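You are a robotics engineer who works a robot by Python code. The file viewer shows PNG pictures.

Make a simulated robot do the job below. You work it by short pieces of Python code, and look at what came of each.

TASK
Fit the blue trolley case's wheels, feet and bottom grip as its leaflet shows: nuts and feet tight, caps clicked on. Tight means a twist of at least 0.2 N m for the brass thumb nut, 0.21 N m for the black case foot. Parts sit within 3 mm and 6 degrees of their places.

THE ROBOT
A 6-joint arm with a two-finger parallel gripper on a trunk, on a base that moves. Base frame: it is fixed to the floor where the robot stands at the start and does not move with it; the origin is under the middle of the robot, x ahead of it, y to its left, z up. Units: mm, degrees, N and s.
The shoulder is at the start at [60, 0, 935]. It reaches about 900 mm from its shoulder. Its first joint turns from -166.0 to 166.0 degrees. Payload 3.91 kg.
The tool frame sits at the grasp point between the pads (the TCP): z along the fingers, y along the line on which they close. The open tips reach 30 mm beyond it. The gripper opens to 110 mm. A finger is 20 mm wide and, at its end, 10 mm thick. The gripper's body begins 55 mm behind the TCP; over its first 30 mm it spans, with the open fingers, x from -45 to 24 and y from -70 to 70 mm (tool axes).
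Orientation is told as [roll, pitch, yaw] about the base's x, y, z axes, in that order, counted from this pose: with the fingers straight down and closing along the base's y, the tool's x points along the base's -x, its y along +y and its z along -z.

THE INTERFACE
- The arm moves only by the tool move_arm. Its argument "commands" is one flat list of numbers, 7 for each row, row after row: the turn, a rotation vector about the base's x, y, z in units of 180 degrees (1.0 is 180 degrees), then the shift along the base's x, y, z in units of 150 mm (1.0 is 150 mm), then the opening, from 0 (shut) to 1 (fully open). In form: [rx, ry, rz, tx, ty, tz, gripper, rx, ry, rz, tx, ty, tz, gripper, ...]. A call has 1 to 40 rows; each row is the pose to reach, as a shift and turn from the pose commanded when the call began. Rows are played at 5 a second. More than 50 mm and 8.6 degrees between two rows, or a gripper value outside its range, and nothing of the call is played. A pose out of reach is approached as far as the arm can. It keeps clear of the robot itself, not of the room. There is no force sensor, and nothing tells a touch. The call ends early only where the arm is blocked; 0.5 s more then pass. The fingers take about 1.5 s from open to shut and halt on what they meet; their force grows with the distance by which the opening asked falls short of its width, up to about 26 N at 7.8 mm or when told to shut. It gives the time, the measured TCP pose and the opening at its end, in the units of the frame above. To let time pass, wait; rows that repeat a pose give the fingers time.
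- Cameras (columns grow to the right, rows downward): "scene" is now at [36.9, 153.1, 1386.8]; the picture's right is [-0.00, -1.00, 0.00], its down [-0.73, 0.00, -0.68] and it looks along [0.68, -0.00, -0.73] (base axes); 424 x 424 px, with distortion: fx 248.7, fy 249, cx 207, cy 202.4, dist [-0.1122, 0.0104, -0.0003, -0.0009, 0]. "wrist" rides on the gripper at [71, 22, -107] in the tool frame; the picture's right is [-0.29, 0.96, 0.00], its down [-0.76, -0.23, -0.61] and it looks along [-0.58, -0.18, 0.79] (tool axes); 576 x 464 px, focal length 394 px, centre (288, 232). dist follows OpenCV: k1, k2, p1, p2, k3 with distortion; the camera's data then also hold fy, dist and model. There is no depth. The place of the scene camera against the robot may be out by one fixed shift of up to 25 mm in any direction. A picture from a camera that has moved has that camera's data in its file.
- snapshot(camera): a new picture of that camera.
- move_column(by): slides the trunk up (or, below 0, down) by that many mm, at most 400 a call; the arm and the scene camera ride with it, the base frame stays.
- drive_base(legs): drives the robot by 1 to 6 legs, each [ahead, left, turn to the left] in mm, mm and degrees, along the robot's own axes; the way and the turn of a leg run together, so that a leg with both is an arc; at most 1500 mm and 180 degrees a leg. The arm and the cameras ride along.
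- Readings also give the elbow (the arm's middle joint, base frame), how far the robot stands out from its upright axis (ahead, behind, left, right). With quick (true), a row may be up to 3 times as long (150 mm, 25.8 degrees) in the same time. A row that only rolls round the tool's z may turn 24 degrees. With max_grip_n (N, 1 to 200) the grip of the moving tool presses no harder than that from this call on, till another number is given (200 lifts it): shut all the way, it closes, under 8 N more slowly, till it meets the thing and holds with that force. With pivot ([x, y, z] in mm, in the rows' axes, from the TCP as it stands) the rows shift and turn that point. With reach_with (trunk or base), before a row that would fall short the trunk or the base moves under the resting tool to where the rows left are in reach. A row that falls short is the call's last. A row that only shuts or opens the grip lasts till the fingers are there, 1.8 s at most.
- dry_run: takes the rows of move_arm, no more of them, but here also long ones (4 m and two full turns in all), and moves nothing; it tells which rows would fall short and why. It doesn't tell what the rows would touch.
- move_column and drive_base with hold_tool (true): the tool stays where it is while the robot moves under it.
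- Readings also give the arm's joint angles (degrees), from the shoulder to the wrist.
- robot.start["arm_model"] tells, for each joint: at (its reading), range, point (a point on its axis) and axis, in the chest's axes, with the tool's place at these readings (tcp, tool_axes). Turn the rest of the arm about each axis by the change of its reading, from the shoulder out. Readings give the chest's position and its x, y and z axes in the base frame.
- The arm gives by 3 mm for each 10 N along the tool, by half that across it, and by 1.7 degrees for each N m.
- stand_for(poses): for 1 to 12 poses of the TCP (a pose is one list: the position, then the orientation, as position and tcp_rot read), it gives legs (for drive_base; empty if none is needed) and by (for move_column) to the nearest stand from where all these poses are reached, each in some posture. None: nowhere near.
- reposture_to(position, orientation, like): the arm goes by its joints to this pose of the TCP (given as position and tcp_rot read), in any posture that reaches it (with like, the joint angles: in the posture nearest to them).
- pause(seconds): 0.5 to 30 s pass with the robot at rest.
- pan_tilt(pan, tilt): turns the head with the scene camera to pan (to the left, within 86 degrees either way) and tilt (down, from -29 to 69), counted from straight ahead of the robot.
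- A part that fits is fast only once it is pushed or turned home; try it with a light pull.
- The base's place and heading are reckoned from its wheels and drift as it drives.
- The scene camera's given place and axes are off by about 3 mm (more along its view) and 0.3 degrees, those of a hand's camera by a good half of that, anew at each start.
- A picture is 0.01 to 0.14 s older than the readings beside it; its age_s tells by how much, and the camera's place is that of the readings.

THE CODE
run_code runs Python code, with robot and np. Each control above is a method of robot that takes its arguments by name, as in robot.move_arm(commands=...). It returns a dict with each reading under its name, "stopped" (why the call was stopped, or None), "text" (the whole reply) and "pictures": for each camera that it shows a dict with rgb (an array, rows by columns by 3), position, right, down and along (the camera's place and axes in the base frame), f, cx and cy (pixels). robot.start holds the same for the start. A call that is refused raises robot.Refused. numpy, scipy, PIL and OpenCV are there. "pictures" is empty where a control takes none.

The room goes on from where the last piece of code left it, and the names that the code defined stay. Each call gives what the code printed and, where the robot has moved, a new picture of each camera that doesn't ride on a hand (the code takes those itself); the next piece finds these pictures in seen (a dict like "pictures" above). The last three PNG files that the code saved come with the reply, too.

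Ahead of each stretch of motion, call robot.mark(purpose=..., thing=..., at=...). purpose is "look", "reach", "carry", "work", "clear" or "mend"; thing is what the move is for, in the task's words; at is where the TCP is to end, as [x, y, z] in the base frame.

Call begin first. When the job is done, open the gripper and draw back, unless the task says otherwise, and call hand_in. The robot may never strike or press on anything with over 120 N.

Request:
begin()

```text
The code runs in /workdir/runs/start0.
time_s: 0.0
position: [379.0, -120.0, 992.6]
tcp_rot: [0.2, 0.0, 0.0]
gripper_width: 110.1
joint angles: [20.8, 7.8, 0.0, 94.9, 0.0, 77.3, -20.9]
elbow: [77.8, -4.3, 1299.7]
trunk travel left (down, up): [-375.0, 215.0]
robot x, y, heading: [1.7, -3.9, -0.1]
stands out: [429.0, 296.0, 296.0, 296.0]
chest position: [-0.8, -1.4, 934.8]
chest axes: [[1.0, 0.0, -0.0003], [0.0, 1.0, -0.0002], [0.0003, 0.0002, 1.0]]
head pan, tilt: [0.0, 47.2]
at 0 s; pictures: scene
```

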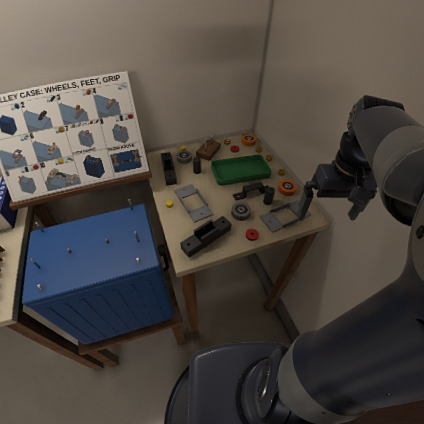

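```python
import numpy as np, cv2, json
from PIL import Image
print(robot.start.keys())
for k,v in robot.start.items():
    if k!='pictures': print(k, v)
print({k:(v if k!='rgb' else v.shape) for k,v in robot.start['pictures']['scene'].items()})
s=robot.snapshot(camera='scene')
print(s.keys())
w=robot.snapshot(camera='wrist')
print({k:(v if k!='rgb' else v.shape) for k,v in w['pictures']['wrist'].items()})
Image.fromarray(s['pictures']['scene']['rgb']).resize((1272,1272),Image.LANCZOS).save('s.png')
Image.fromarray(w['pictures']['wrist']['rgb']).resize((1152,928),Image.LANCZOS).save('w.png')
print([m for m in dir(robot) if not m.startswith('_')])
```

```text
dict_keys(['stopped', 'text', 'time_s', 'position', 'tcp_rot', 'gripper_width', 'joint angles', 'elbow', 'trunk travel left (down, up)', 'robot x, y, heading', 'stands out', 'chest position', 'chest axes', 'head pan, tilt', 'pictures', 'arm_model'])
stopped None
text time_s: 0.0
position: [379.0, -120.0, 992.6]
tcp_rot: [0.2, 0.0, 0.0]
gripper_width: 110.1
joint angles: [20.8, 7.8, 0.0, 94.9, 0.0, 77.3, -20.9]
elbow: [77.8, -4.3, 1299.7]
trunk travel left (down, up): [-375.0, 215.0]
robot x, y, heading: [1.7, -3.9, -0.1]
stands out: [429.0, 296.0, 296.0, 296.0]
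chest position: [-0.8, -1.4, 934.8]
chest axes: [[1.0, 0.0, -0.0003], [0.0, 1.0, -0.0002], [0.0003, 0.0002, 1.0]]
head pan, tilt: [0.0, 47.2]
time_s 0.0
position [379.0, -120.0, 992.6]
tcp_rot [0.2, 0.0, 0.0]
gripper_width 110.1
joint angles [20.8, 7.8, 0.0, 94.9, 0.0, 77.3, -20.9]
elbow [77.8, -4.3, 1299.7]
trunk travel left (down, up) [-375.0, 215.0]
robot x, y, heading [1.7, -3.9, -0.1]
stands out [429.0, 296.0, 296.0, 296.0]
chest position [-0.8, -1.4, 934.8]
chest axes [[1.0, 0.0, -0.0003], [0.0, 1.0, -0.0002], [0.0003, 0.0002, 1.0]]
head pan, tilt [0.0, 47.2]
arm_model {'at': [20.85, 7.82, 0.0, 94.88, 0.0, 77.3, -20.85], 'range': [[-164.0, 164.0], [-84.0, 118.0], [0.0, 0.0], [2.0, 152.0], [-164.0, 164.0], [-115.0, 115.0], [-172.0, 172.0]], 'point': [[59.8, -0.2, -165.5], [59.8, -0.2, 0.2], [73.6, -5.5, 108.4], [78.2, -7.4, 364.9], [170.0, -42.3, 312.0], [378.3, -121.7, 261.8], [378.4, -121.6, 191.8]], 'axis': [[0.0003, 0.0002, -1.0], [0.3559, 0.9345, 0.0003], [0.0, 0.0, 0.0], [0.3559, 0.9345, 0.0003], [0.9117, -0.3472, -0.2197], [0.3559, 0.9345, 0.0003], [0.0002, 0.0002, -1.0]], 'slides': [False, False, False, False, False, False, False], 'tcp': [378.4, -121.6, 56.8], 'tool_axes': [[-1.0, -0.0001, -0.0002], [-0.0001, 1.0, 0.0002], [0.0002, 0.0002, -1.0]]}
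{'position': array([  36.9,  153.1, 1386.8]), 'right': array([-6.e-04, -1.e+00,  2.e-04]), 'down': array([-7.336e-01,  3.000e-04, -6.795e-01]), 'along': array([ 6.795e-01, -6.000e-04, -7.336e-01]), 'f': 248.7, 'cx': 207.0, 'cy': 202.4, 'fy': 249.0, 'dist': array([-0.1122,  0.0104, -0.0003, -0.0009,  0.    ]), 'model': 'radial', 'age_s': 0.025, 'rgb': (424, 424, 3)}
dict_keys(['stopped', 'text', 'taken', 'pictures'])
{'position': array([ 307.5,  -98.1, 1097.1]), 'right': array([ 0.2882,  0.9576, -0.    ]), 'down': array([ 0.7608, -0.2289,  0.6072]), 'along': array([ 0.5814, -0.1751, -0.7945]), 'f': 394.5, 'cx': 288.0, 'cy': 232.0, 'age_s': 0.024, 'rgb': (464, 576, 3)}
['Refused', 'start']
at 0 s; pictures: s.png, w.png
```

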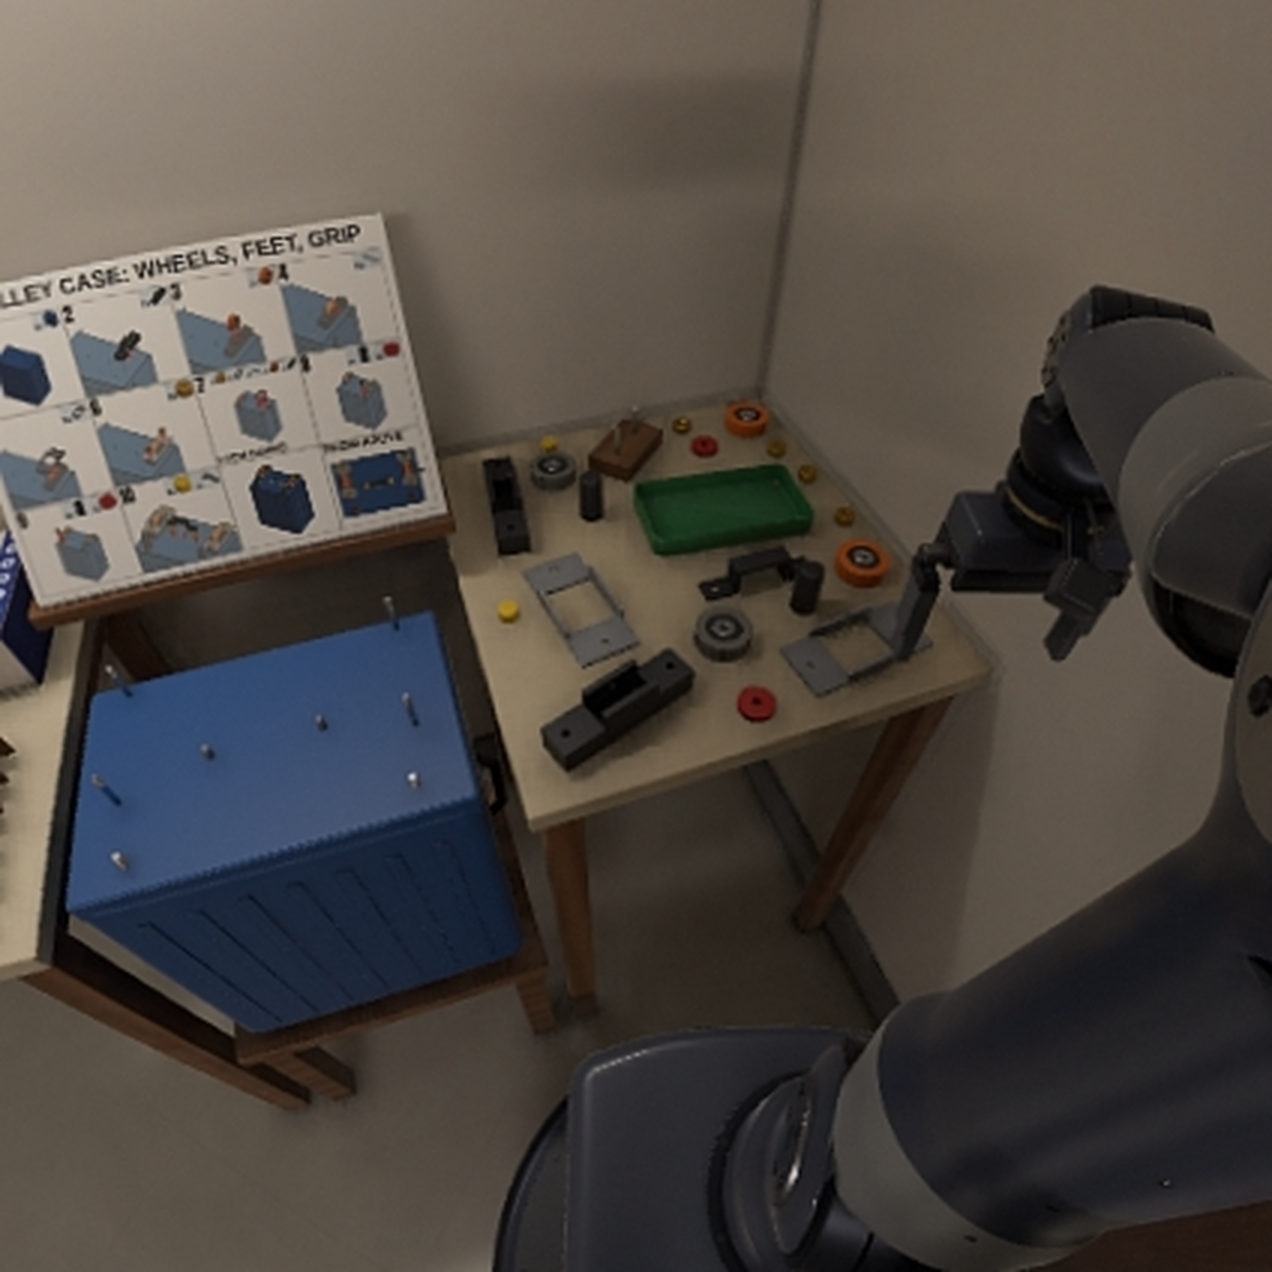

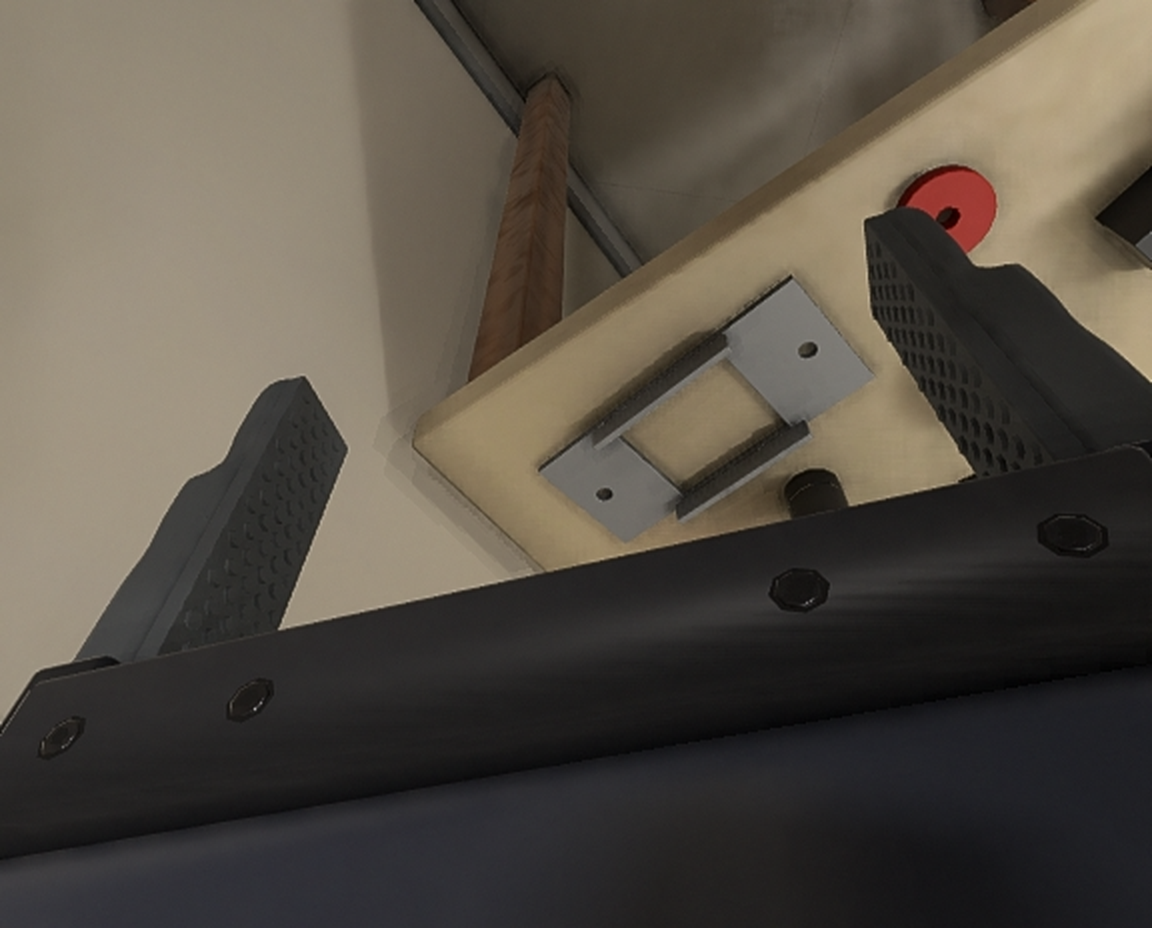

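```python
import pickle, os
PICS={}
def keep(name,p):
    PICS[name]=p
    pickle.dump(PICS,open('pics.pkl','wb'))
    return p
def save(p,fn,scale=2,box=None,gain=1.0):
    im=p['rgb'] if isinstance(p,dict) else p
    if gain!=1.0: im=(255*np.clip(im/255.,0,1)**(1/gain)).astype(np.uint8)
    I=Image.fromarray(im)
    if box: I=I.crop(box)
    I=I.resize((int(I.width*scale),int(I.height*scale)),Image.LANCZOS); I.save(fn)
keep('s0',s['pictures']['scene']); keep('w0',w['pictures']['wrist'])
robot.mark(purpose='look',thing='leaflet',at=[379,-120,993])
r=robot.pan_tilt(pan=28,tilt=40)
print(r['text'])
p=keep('s1',robot.snapshot(camera='scene')['pictures']['scene'])
save(p,'s.png',3)
```

```text
time_s: 1.3
position: [379.0, -120.0, 992.6]
tcp_rot: [0.2, 0.0, 0.0]
gripper_width: 110.1
joint angles: [20.8, 7.8, 0.0, 94.9, 0.0, 77.3, -20.9]
elbow: [77.8, -4.3, 1299.7]
trunk travel left (down, up): [-375.0, 215.0]
robot x, y, heading: [1.7, -3.9, -0.1]
stands out: [429.0, 296.0, 296.0, 296.0]
chest position: [-0.8, -1.4, 934.8]
chest axes: [[1.0, 0.0, -0.0002], [0.0, 1.0, -0.0003], [0.0002, 0.0003, 1.0]]
head pan, tilt: [27.8, 40.0]
at 1 s; pictures: scene, s.png
```

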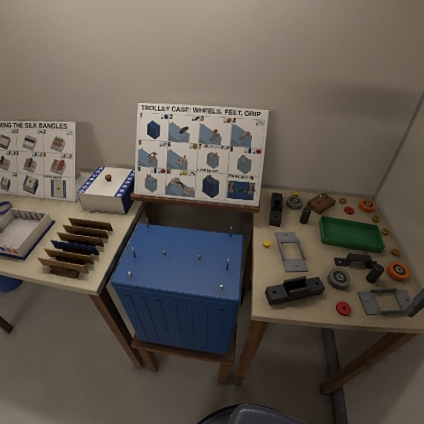

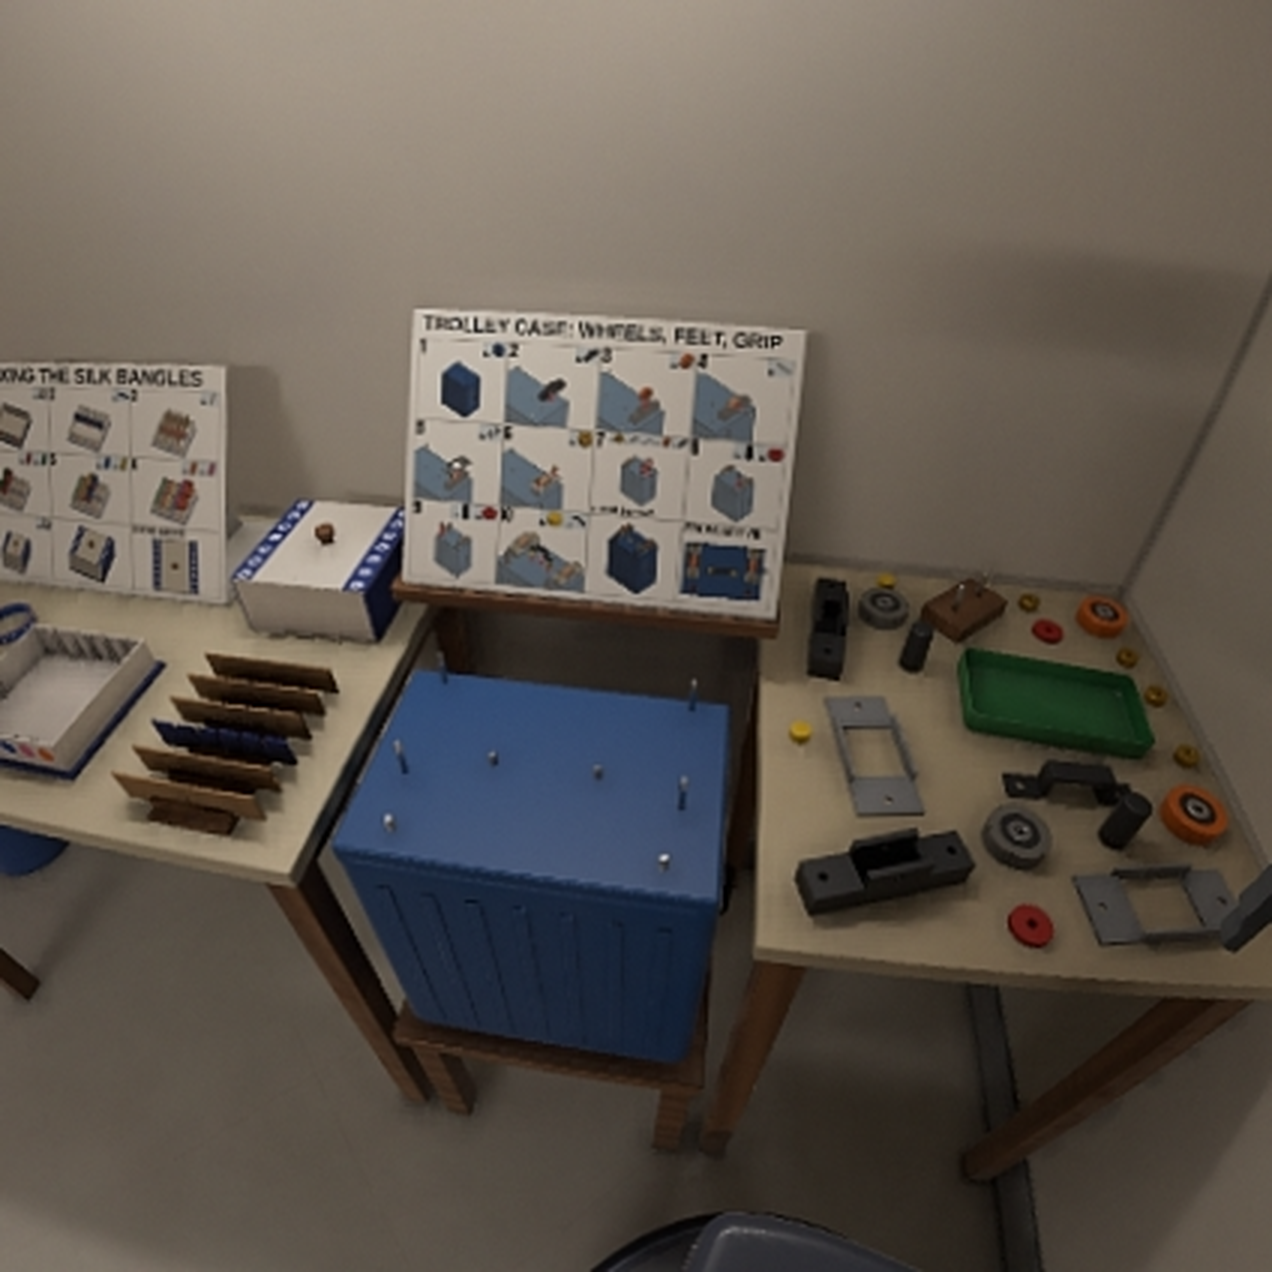

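```python
from scipy.spatial.transform import Rotation as Rot
from scipy.optimize import least_squares
np.set_printoptions(precision=2,suppress=True,linewidth=160)
def camR(p):
    M=np.array([p['right'],p['down'],p['along']],float).T
    U,S,Vt=np.linalg.svd(M); return U@Vt
def ray(p,u,v):
    x=(u-p['cx'])/p['f']; y=(v-p['cy'])/p.get('fy',p['f'])
    if 'dist' in p and p['dist'] is not None:
        K=np.array([[p['f'],0,p['cx']],[0,p['fy'],p['cy']],[0,0,1]])
        x,y=cv2.undistortPointsIter(np.array([[[u,v]]],float),K,np.array(p['dist']),None,None,(3,100,1e-9))[0,0]
    d=camR(p)@np.array([x,y,1.]); return np.array(p['position'],float),d/np.linalg.norm(d)
def onz(p,u,v,z):
    o,d=ray(p,u,v); return o+d*(z-o[2])/d[2]
def proj(p,X):
    X=np.atleast_2d(np.array(X,float)); c=(X-p['position'])@camR(p)
    x=c[:,0]/c[:,2]; y=c[:,1]/c[:,2]
    if 'dist' in p and p['dist'] is not None:
        k1,k2,p1,p2,k3=p['dist']; r2=x*x+y*y; g=1+k1*r2+k2*r2*r2+k3*r2**3
        x,y=x*g+2*p1*x*y+p2*(r2+2*x*x), y*g+p1*(r2+2*y*y)+2*p2*x*y
    return np.stack([p['cx']+p['f']*x,p['cy']+p.get('fy',p['f'])*y],1)
def tri(obs):
    A=np.zeros((3,3));b=np.zeros(3);R=[]
    for p,u,v in obs:
        o,d=ray(p,u,v);M=np.eye(3)-np.outer(d,d);A+=M;b+=M@o;R.append((o,M))
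    X=np.linalg.solve(A,b); return X,[round(float(np.linalg.norm(M@(X-o))),2) for o,M in R]
s0,s1,w0=PICS['s0'],PICS['s1'],PICS['w0']
print(s1['position'])
print('red',tri([(s0,756/3,703/3),(s1,1031/3,925/3),(w0,948/2,215/2)]))
print('hole',tri([(s0,811/3,664/3),(s1,1103/3,905/3),(w0,808/2,350/2)]))
print('corner',tri([(s0,998/3,662/3),(w0,413/2,432/2)]))
```

```text
[  32.4  201.8 1399.3]
red (array([466.06,  16.65, 778.42]), [3.63, 0.7, 4.16])
hole (array([514.15, -46.01, 778.96]), [3.81, 1.53, 5.3])
corner (array([ 456.45, -203.55,  854.23]), [4.02, 4.02])
at 1 s; pictures: none, as the robot has not moved
```

```python
pts={'tabFL':(756,948),'tabBL':(787,560),'tabBR':(1127,592),'housA':(885,870),'housB':(828,625),'plateA':(873,755),'plateB':(1160,905),'red1':(1031,925),'red2':(1047,630),'yel1':(800,732),'yel2':(886,580),'grayw1':(1018,832),'grayw2':(884,606),'or1':(1194,812),'or2':(1102,613),'foot1':(1118,838),'foot2':(913,665),'grip':(1072,790),'tray':(1055,705),'block':(962,610),'n1':(1029,602),'n2':(1127,657),'n3':(1156,696),'n4':(1187,755)}
for k,(u,v) in pts.items(): print(k,onz(s1,u/3,v/3,778))
print('tabFR',onz(w0,413/2,432/2,775), onz(s0,998/3,662/3,775))
cs={'cFL':(332,843),'cFR':(718,902),'cBR':(728,706),'cBL':(412,672),'sL1':(445,683),'sL2':(404,772),'fL':(391,828),'gL':(493,762),'gR':(598,776),'sR1':(692,709),'sR2':(681,808),'fR':(663,866)}
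for z in (750,775,800):
    print(z,{k:onz(s1,u/3,v/3,z)[:2].round() for k,(u,v) in cs.items()})
for k,a,b in [('lBL',(403,582),(43,607)),('lBR',(777,617),(449,513)),('lTR',(806,330),(381,214)),('cFR',(718,902),(478,795)),('sR1',(692,709),(395,628))]:
    print(k,tri([(s1,a[0]/3,a[1]/3),(s0,b[0]/3,b[1]/3)]))
```

```text
tabFL [340.13 233.62 778.  ]
tabBL [886.6  388.35 778.  ]
tabBR [1048.25  -67.88  778.  ]
housA [464.82 151.71 778.  ]
housB [777.82 298.1  778.  ]
plateA [595.5  195.99 778.  ]
plateB [539.72 -99.25 778.  ]
red1 [467.17  16.2  778.  ]
red2 [903.83  36.15 778.  ]
yel1 [590.56 276.06 778.  ]
yel2 [907.54 251.9  778.  ]
grayw1 [564.68  39.89 778.  ]
grayw2 [849.93 241.95 778.  ]
or1 [ 672.09 -136.23  778.  ]
or2 [978.74 -33.39 778.  ]
foot1 [601.87 -57.25 778.  ]
foot2 [754.88 184.91 778.  ]
grip [644.05  -8.31 778.  ]
tray [765.75  17.81 778.  ]
block [891.47 145.72 778.  ]
n1 [953.85  63.26 778.  ]
n2 [898.82 -65.64 778.  ]
n3 [ 840.11 -100.    778.  ]
n4 [ 754.85 -132.54  778.  ]
tabFR [ 500.59 -241.07  775.  ] [ 522.87 -254.08  775.  ]
750 {'cFL': array([255., 647.]), 'cFR': array([380., 283.]), 'cBR': array([615., 367.]), 'cBL': array([485., 733.]), 'sL1': array([489., 685.]), 'sL2': array([360., 641.]), 'fL': array([298., 606.]), 'gL': array([418., 564.]), 'gR': array([456., 453.]), 'sR1': array([591., 403.]), 'sR2': array([460., 357.]), 'fR': array([391., 345.])}
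775 {'cFL': array([246., 630.]), 'cFR': array([367., 280.]), 'cBR': array([593., 361.]), 'cBL': array([467., 712.]), 'sL1': array([472., 666.]), 'sL2': array([348., 624.]), 'fL': array([288., 591.]), 'gL': array([403., 550.]), 'gR': array([440., 444.]), 'sR1': array([570., 395.]), 'sR2': array([444., 351.]), 'fR': array([377., 339.])}
800 {'cFL': array([238., 613.]), 'cFR': array([353., 277.]), 'cBR': array([570., 355.]), 'cBL': array([450., 692.]), 'sL1': array([454., 648.]), 'sL2': array([335., 607.]), 'fL': array([278., 575.]), 'gL': array([388., 536.]), 'gR': array([423., 434.]), 'sR1': array([548., 388.]), 'sR2': array([427., 346.]), 'fR': array([363., 334.])}
lBL (array([533.08, 763.08, 848.66]), [1.94, 1.94])
lBR (array([649.33, 336.55, 873.93]), [0.1, 0.1])
lTR (array([ 792.29,  387.14, 1135.24]), [0.8, 0.8])
cFR (array([345.27, 274.43, 817.54]), [1.15, 1.15])
sR1 (array([519.33, 376.94, 834.58]), [0.77, 0.77])
at 1 s; pictures: none, as the robot has not moved
```

```python
TH=np.radians(19)
def uv(X): 
    X=np.array(X,float); return np.array([X[0]*np.cos(TH)+X[1]*np.sin(TH),-X[0]*np.sin(TH)+X[1]*np.cos(TH)]+list(X[2:]))
def xy(U):
    U=np.array(U,float); return np.array([U[0]*np.cos(TH)-U[1]*np.sin(TH),U[0]*np.sin(TH)+U[1]*np.cos(TH)]+list(U[2:]))
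for k,(a,b) in {'legFL_l':(702,1150),'legFL_r':(724,1155),'legFR_l':(964,1175),'legFR_r':(985,1187),'stoolFR':(655,1148),'stoolFR2':(680,1150),'stoolFL':(470,1115),'ltableleg':(420,1105),'skirt':(1005,1260),'skirt2':(968,1000),'basefront':(720,1213)}.items():
    print(k,uv(onz(s1,a/3,b/3,0)))
for k,(a,b) in {'legFL_l':(570,1010),'legFL_r':(597,1015),'legFR_l':(793,922),'legFR_r':(815,932),'skirt':(870,1010),'skirt2':(745,770)}.items():
    print(k,uv(onz(s0,a/3,b/3,0)))
for k,(u,v) in pts.items(): print(k,uv(onz(s1,u/3,v/3,778)))
for k,(u,v) in cs.items(): print(k,uv(onz(s1,u/3,v/3,790)))
P=[[979,-33,800,0,0,0],[954,63,800,0,0,0],[907,252,800,0,0,0],[460,655,850,0,0,40],[280,580,830,0,0,40],[365,335,830,0,0,20]]
try:
    print(robot.stand_for(poses=P))
except Exception as e: print(e)
```

```text
legFL_l [411.97  95.66   0.  ]
legFL_r [409.2   59.65   0.  ]
legFR_l [ 418.59 -331.93    0.  ]
legFR_r [ 402.68 -365.02    0.  ]
stoolFR [404.29 171.54   0.  ]
stoolFR2 [407.08 131.04   0.  ]
stoolFL [403.82 482.06   0.  ]
ltableleg [403.15 569.72   0.  ]
skirt [ 297.74 -385.26    0.  ]
skirt2 [ 718.42 -377.89    0.  ]
basefront [324.44  59.44   0.  ]
legFL_l [430.78 105.96   0.  ]
legFL_r [407.87  64.29   0.  ]
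legFR_l [ 441.32 -329.17    0.  ]
legFR_r [ 410.05 -359.11    0.  ]
skirt [ 251.39 -385.66    0.  ]
skirt2 [ 767.99 -382.02    0.  ]
tabFL [397.66 110.16 778.  ]
tabBL [964.73  78.55 778.  ]
tabBR [ 969.04 -405.46  778.  ]
housA [488.88  -7.88 778.  ]
housB [832.49  28.62 778.  ]
plateA [626.86  -8.56 778.  ]
plateB [ 478.01 -269.56  778.  ]
red1 [ 446.99 -136.78  778.  ]
red2 [ 866.35 -260.08  778.  ]
yel1 [648.26  68.75 778.  ]
yel2 [940.11 -57.29 778.  ]
grayw1 [ 546.9  -146.13  778.  ]
grayw2 [882.39 -47.94 778.  ]
or1 [ 591.12 -347.62  778.  ]
or2 [ 914.55 -350.22  778.  ]
foot1 [ 550.44 -250.08  778.  ]
foot2 [773.96 -70.93 778.  ]
grip [ 606.26 -217.54  778.  ]
tray [ 729.83 -232.46  778.  ]
block [ 890.34 -152.45  778.  ]
n1 [ 922.48 -250.73  778.  ]
n2 [ 828.48 -354.69  778.  ]
n3 [ 761.78 -368.07  778.  ]
n4 [ 670.57 -371.08  778.  ]
cFL [429.93 507.46 790.  ]
cFR [429.65 145.98 790.  ]
cBR [663.88 149.26 790.  ]
cBL [659.95 513.22 790.  ]
sL1 [649.22 469.17 790.  ]
sL2 [521.48 469.64 790.  ]
fL [455.92 457.95 790.  ]
gL [549.1  383.34 790.  ]
gR [548.84 273.97 790.  ]
sR1 [653.55 188.18 790.  ]
sR2 [523.27 187.77 790.  ]
fR [458.03 197.8  790.  ]
{'stopped': None, 'text': 'legs: None\nby: None', 'legs': None, 'by': None, 'pictures': {}}
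at 1 s; pictures: scene
```

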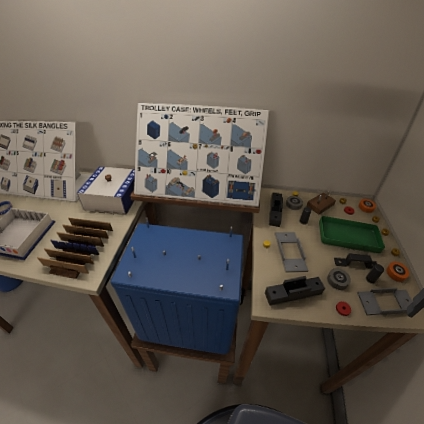

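```python
from scipy.spatial.transform import Slerp
R0=np.diag([-1.,1.,-1.])
def rpy2R(r): return Rot.from_euler('xyz',r,degrees=True).as_matrix()@R0
def R2rpy(R): return Rot.from_matrix(R@R0.T).as_euler('xyz',degrees=True)
def rot(axis,deg):
    a=np.array(axis,float); return Rot.from_rotvec(a/np.linalg.norm(a)*np.radians(deg)).as_matrix()
def unit(a): a=np.array(a,float); return a/np.linalg.norm(a)
def ang(Ra,Rb): return np.degrees(Rot.from_matrix(Rb@Ra.T).magnitude())
EZ=np.array([0,0,1.])
class S: pass
st=S(); st.last=r; st.p=np.array(r['position'],float); st.R=rpy2R([0,0,0]); st.g=1.0
def meas(): return np.array(st.last['position'],float),rpy2R(st.last['tcp_rot'])
def resync():
    st.p,st.R=meas()
Rt0=rpy2R(robot.start['tcp_rot'])
CAM_R=Rt0.T@camR(w0); CAM_p=Rt0.T@(w0['position']-np.array(robot.start['position']))
print(CAM_R,CAM_p)
def path(wps,vmax=42,wmax=7.5,blend=True,ease=True):
    """wps: list of (p,R,g[,speed]) -> list of poses, one per row, corners rounded a little"""
    P=[st.p]+[np.array(w[0],float) for w in wps]; Rs=[st.R]+[w[1] for w in wps]; G=[st.g]+[w[2] for w in wps]
    T=[0]
    for i,w in enumerate(wps):
        v=w[3] if len(w)>3 else vmax
        T.append(T[-1]+max(np.linalg.norm(P[i+1]-P[i])/v,ang(Rs[i],Rs[i+1])/wmax,abs(G[i+1]-G[i])/0.2,0.3))
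    n=int(np.ceil(T[-1]+(1.0 if ease else 0)-1e-6)); n=max(n,1)
    if ease and n>=3:
        wts=np.ones(n); wts[0]=0.5; wts[-1]=0.5
    else: wts=np.ones(n)
    ts=np.cumsum(wts)/wts.sum()*T[-1]; ts[-1]=T[-1]
    sl=Slerp(T,Rot.from_matrix(np.array(Rs)))
    P=np.array(P)
    return [(np.array([np.interp(t,T,P[:,k]) for k in range(3)]),sl(t).as_matrix(),float(np.interp(t,T,G))) for t in ts]
def rows(poses):
    out=[];prev=np.zeros(3)
    for p,R,g in poses:
        rv=Rot.from_matrix(R@st.R.T).as_rotvec()
        n=np.linalg.norm(rv)
        if n>1e-9:
            alt=rv*(1-2*np.pi/n)
            if np.linalg.norm(alt-prev)<np.linalg.norm(rv-prev): rv=alt
        prev=rv
        out+=list(rv/np.pi)+list((p-st.p)/150)+[float(np.clip(g,0,1))]
    return [float(x) for x in out]
LOG=[]
def play(poses,quiet=False,**kw):
    for i in range(0,len(poses),40):
        ch=poses[i:i+40]
        r=robot.move_arm(commands=rows(ch),**kw); st.last=r
        st.p,st.R,st.g=np.array(ch[-1][0],float),ch[-1][1],ch[-1][2]
        pm,Rm=meas()
        LOG.append((st.p.copy(),st.R.copy(),st.g,pm,Rm,r['gripper_width'],r['joint angles'],r['chest position']))
        if r['stopped']:
            print('STOPPED',r['stopped']); print(r['text']); resync(); return r
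    if not quiet: print('t',r['time_s'],'pos',pm,'err',pm-st.p,'roterr',np.degrees(Rot.from_matrix(Rm@st.R.T).as_rotvec()),'w',r['gripper_width'],'j',r['joint angles'],'chest',r['chest position'][2])
    return r
def go(wps,vmax=42,wmax=7.5,quiet=False,**kw): return play(path(wps,vmax,wmax),quiet=quiet,**kw)
def dry(wps):
    ps=path(wps); 
    if len(ps)>40: ps=ps[::2]+[ps[-1]]
    print(len(ps),robot.dry_run(commands=rows(ps))['text'])
def lookpose(cam,target,pix=(290,140),rightdir=None):
    d=unit(np.array(target,float)-cam)
    a=unit([(pix[0]-288)/394.5,(pix[1]-232)/394.5,1])
    Rc,_=Rot.align_vectors([d,unit(rightdir)],[a,[1,0,0]],weights=[1000,1])
    R=Rc.as_matrix()@CAM_R.T
    return cam-R@CAM_p,R
def wsnap(name):
    p=robot.snapshot(camera='wrist')['pictures']['wrist']; p['tp'],p['tR']=meas(); p['cp'],p['cR']=st.p.copy(),st.R.copy(); p['gw']=st.last['gripper_width']; p['j']=st.last['joint angles']
    return keep(name,p)
def ssnap(name):
    p=robot.snapshot(camera='scene')['pictures']['scene']; p['tp'],p['tR']=meas(); return keep(name,p)
p1,R1=lookpose(xy([520,240,1100]),xy([815,240,1020]),rightdir=xy([0,1,0]))
print(p1,R2rpy(R1))
dry([(p1,R1,1)])
```

```text
[[-0.29 -0.76 -0.58]
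 [ 0.96 -0.23 -0.18]
 [ 0.   -0.61  0.79]] [  71.5    22.26 -104.42]
[ 535.07  437.03 1091.38] [-19.21 -47.66  44.15]
15 every row is in reach
at 1 s; pictures: scene
```

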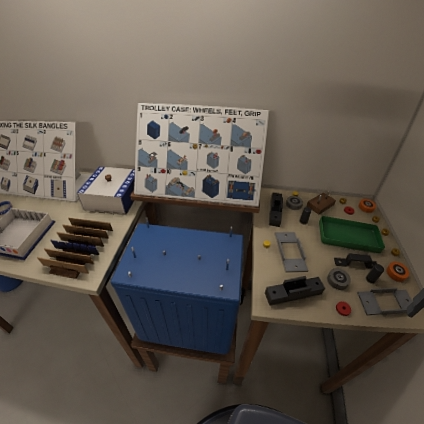

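```python
robot.mark(purpose='look',thing='leaflet',at=[float(x) for x in p1])
go([(p1,R1,1)])
p=wsnap('L1')
save(p['rgb'][::-1,::-1][130:],'w.png',2.6,gain=1.2)
```

```text
t 5.4 pos [ 533.1  434.  1088.3] err [-1.97 -3.03 -3.08] roterr [-0.01  0.22  0.1 ] w 110.1 j [-49.7, 31.5, 0.0, 60.3, -32.5, 46.9, 27.6] chest 934.2
at 5 s; pictures: scene, w.png
```

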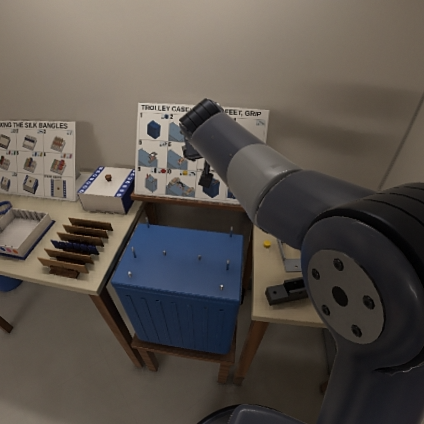

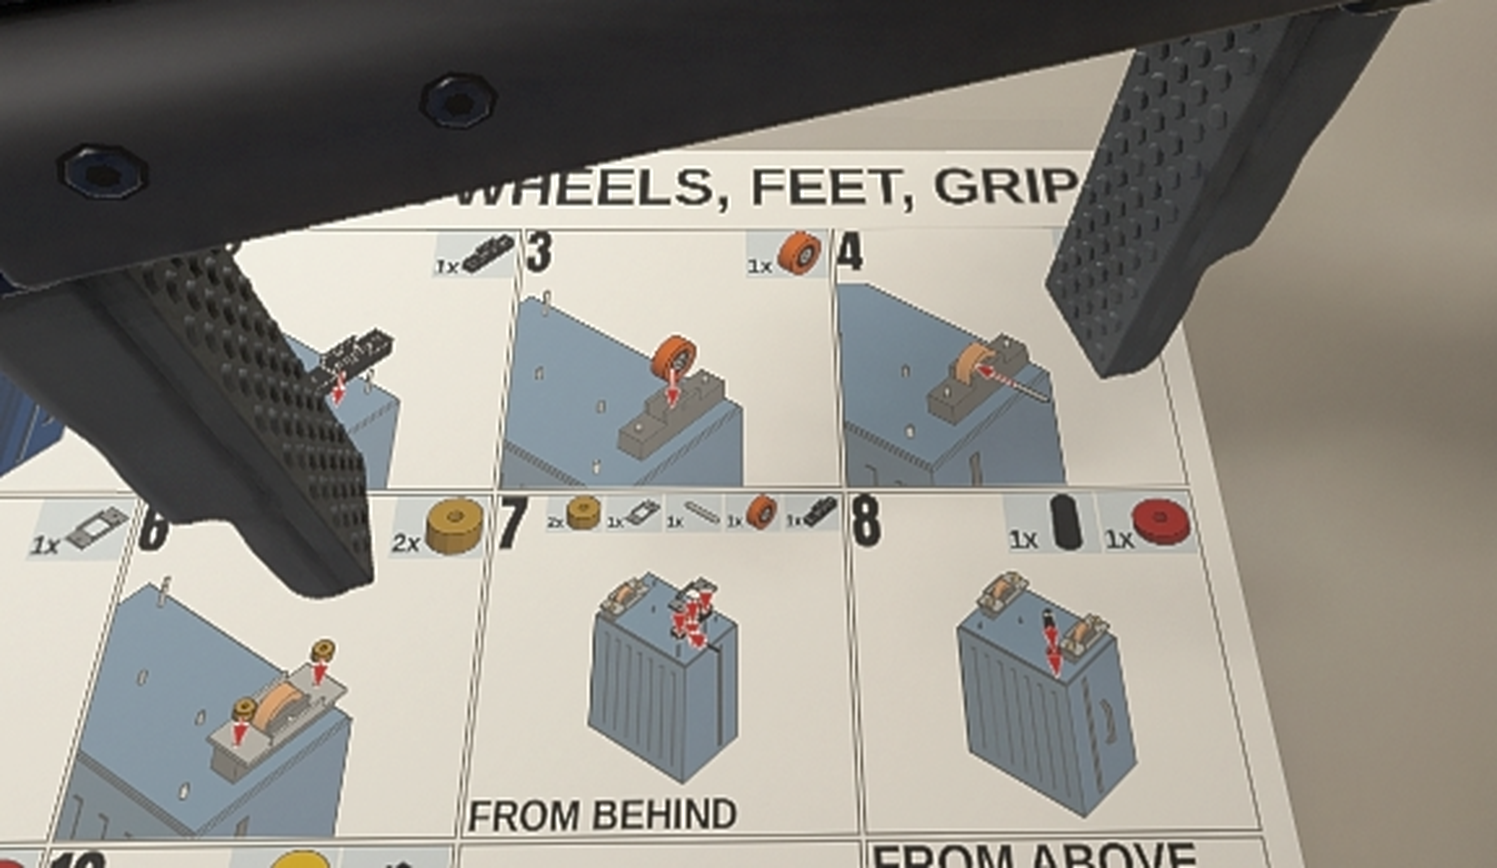

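```python
im=PICS['L1']['rgb'][::-1,::-1]
save(im,'a.png',6,box=(190,210,440,325),gain=1.2)
save(im,'b.png',6,box=(190,315,470,460),gain=1.2)
p2,R2=lookpose(xy([520,265,1060]),xy([755,275,920]),pix=(290,110),rightdir=xy([0,1,0]))
robot.mark(purpose='look',thing='leaflet',at=[float(x) for x in p2])
print(uv(p2),R2rpy(R2))
go([(p2,R2,1)])
p=wsnap('L2')
save(p['rgb'][::-1,::-1][130:],'w.png',2.6,gain=1.2)
```

```text
[ 643.84  268.57 1025.9 ] [-11.85 -37.41  41.08]
t 6.5 pos [ 522.   461.8 1024.3] err [ 0.67 -1.75 -1.6 ] roterr [ 0.02  0.04 -0.04] w 110.1 j [-50.3, 38.4, 0.0, 55.7, -22.0, 52.6, 21.4] chest 934.3
at 7 s; pictures: scene, a.png, b.png, w.png
```

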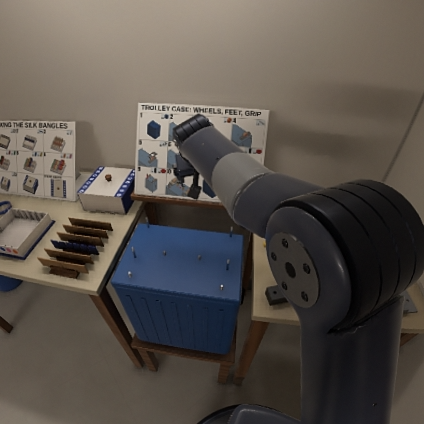

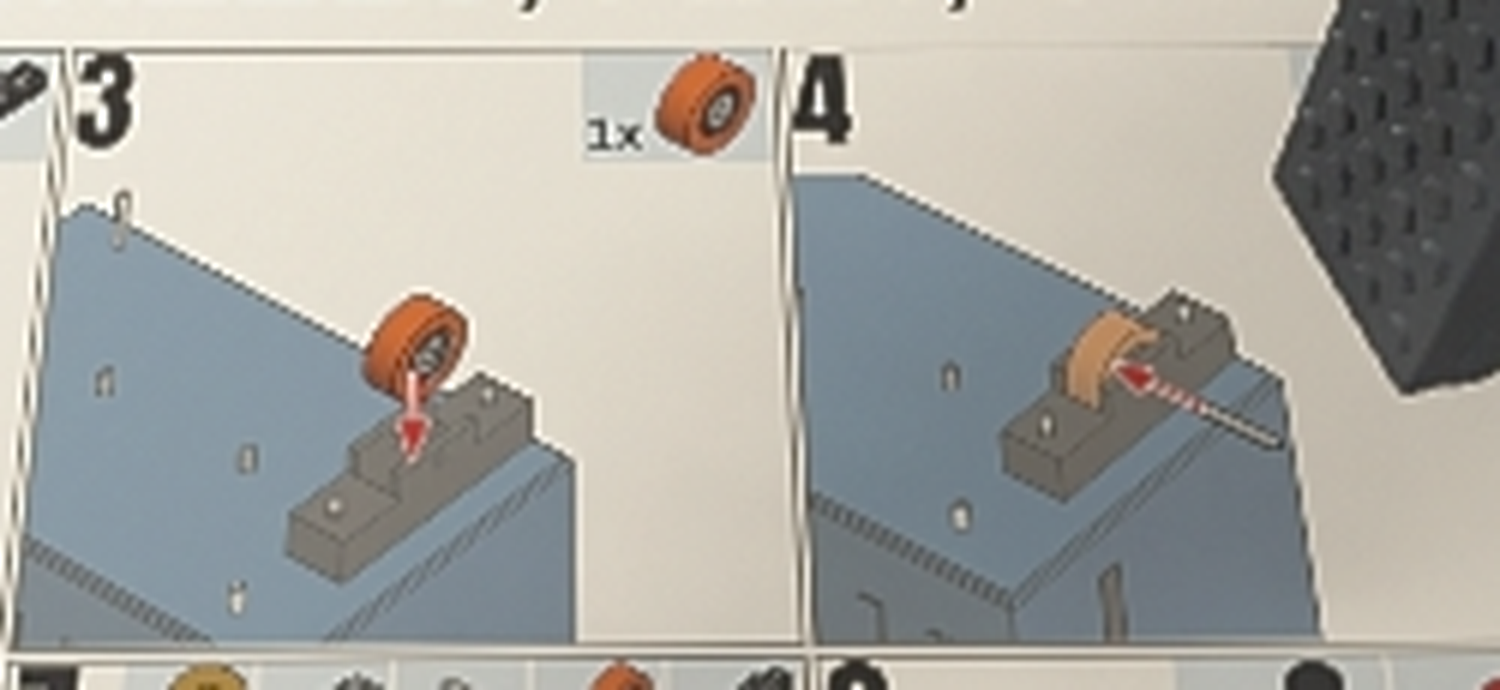

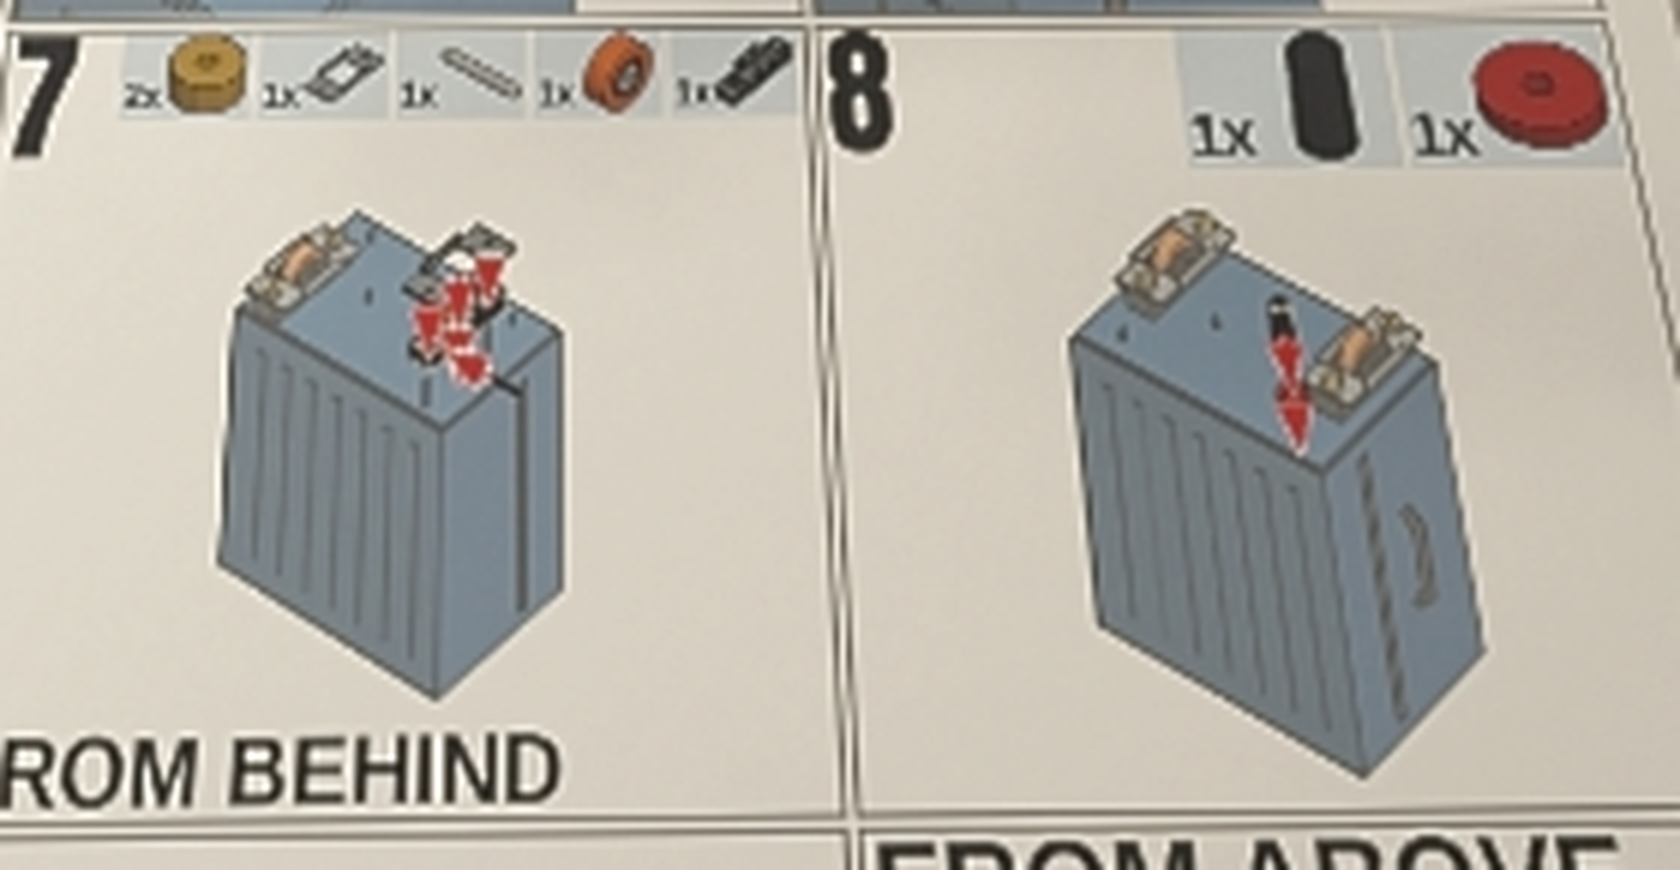

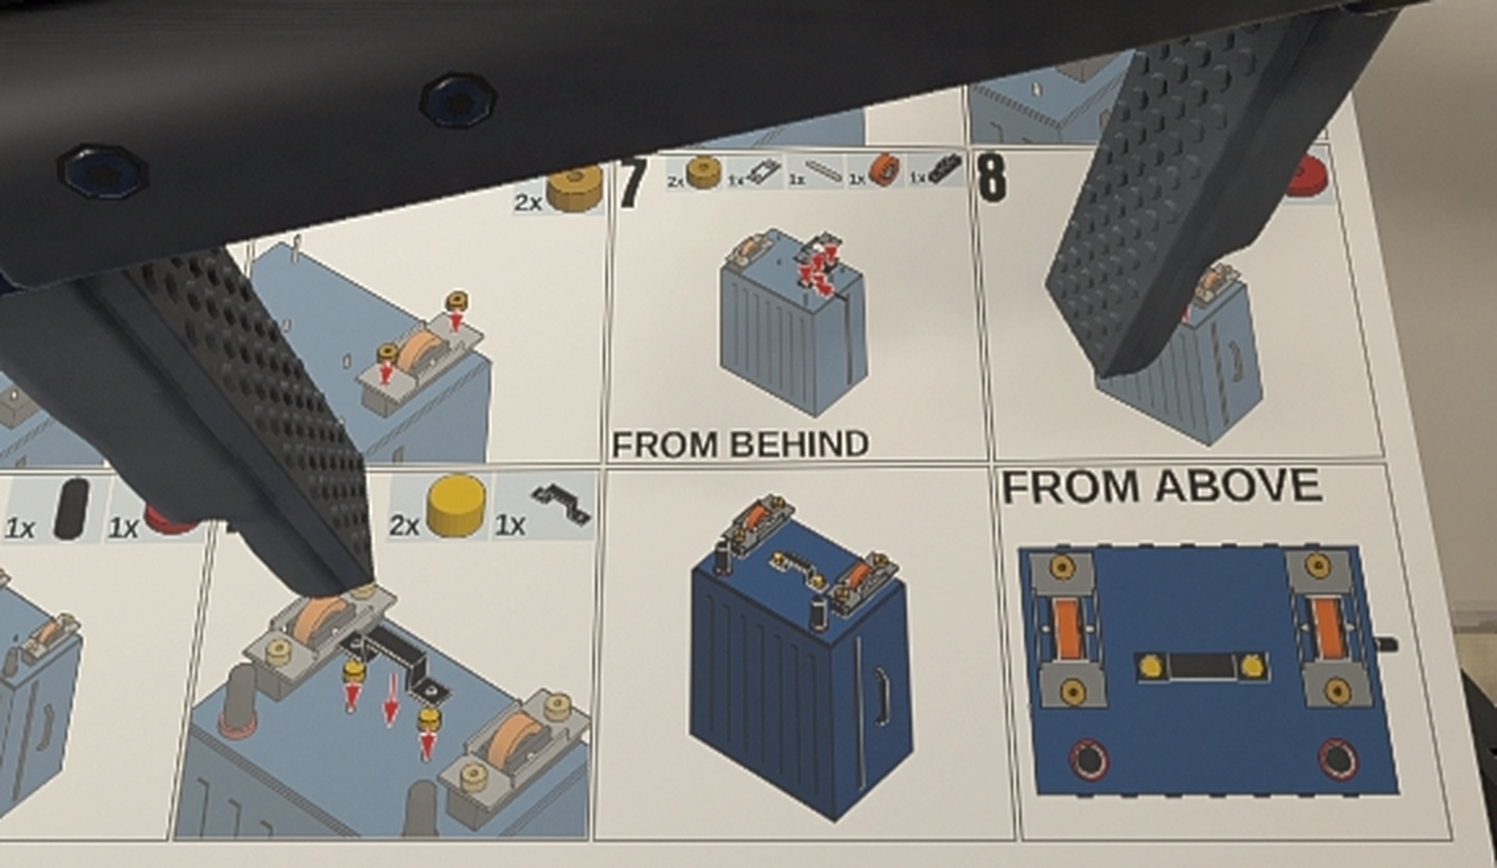

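```python
im=PICS['L2']['rgb'][::-1,::-1]
save(im,'a.png',7,box=(370,315,560,450),gain=1.2)
save(im,'b.png',8,box=(60,330,235,460),gain=1.2)
p3,R3=lookpose(xy([500,320,1090]),xy([800,450,1000]),pix=(290,125),rightdir=xy([-0.4,1,0]))
print(uv(p3),R2rpy(R3))
dry([(p3,R3,1)])
robot.mark(purpose='look',thing='leaflet',at=[float(x) for x in p3])
go([(p3,R3,1)])
p=wsnap('L3')
save(p['rgb'][::-1,::-1][130:],'w.png',2.6,gain=1.2)
print(p['position']-p['tR']@CAM_p-p['tp'])
```

```text
[ 618.3   369.96 1085.47] [-19.84 -49.49  67.94]
5 every row is in reach
t 8.0 pos [ 463.8  549.6 1084.2] err [-0.37 -1.5  -1.27] roterr [-0.06 -0.16 -0.14] w 110.1 j [-57.1, 35.5, 0.0, 56.0, -18.9, 38.4, 7.8] chest 934.2
[-1.39 -0.48  1.25]
at 8 s; pictures: scene, a.png, b.png, w.png
```

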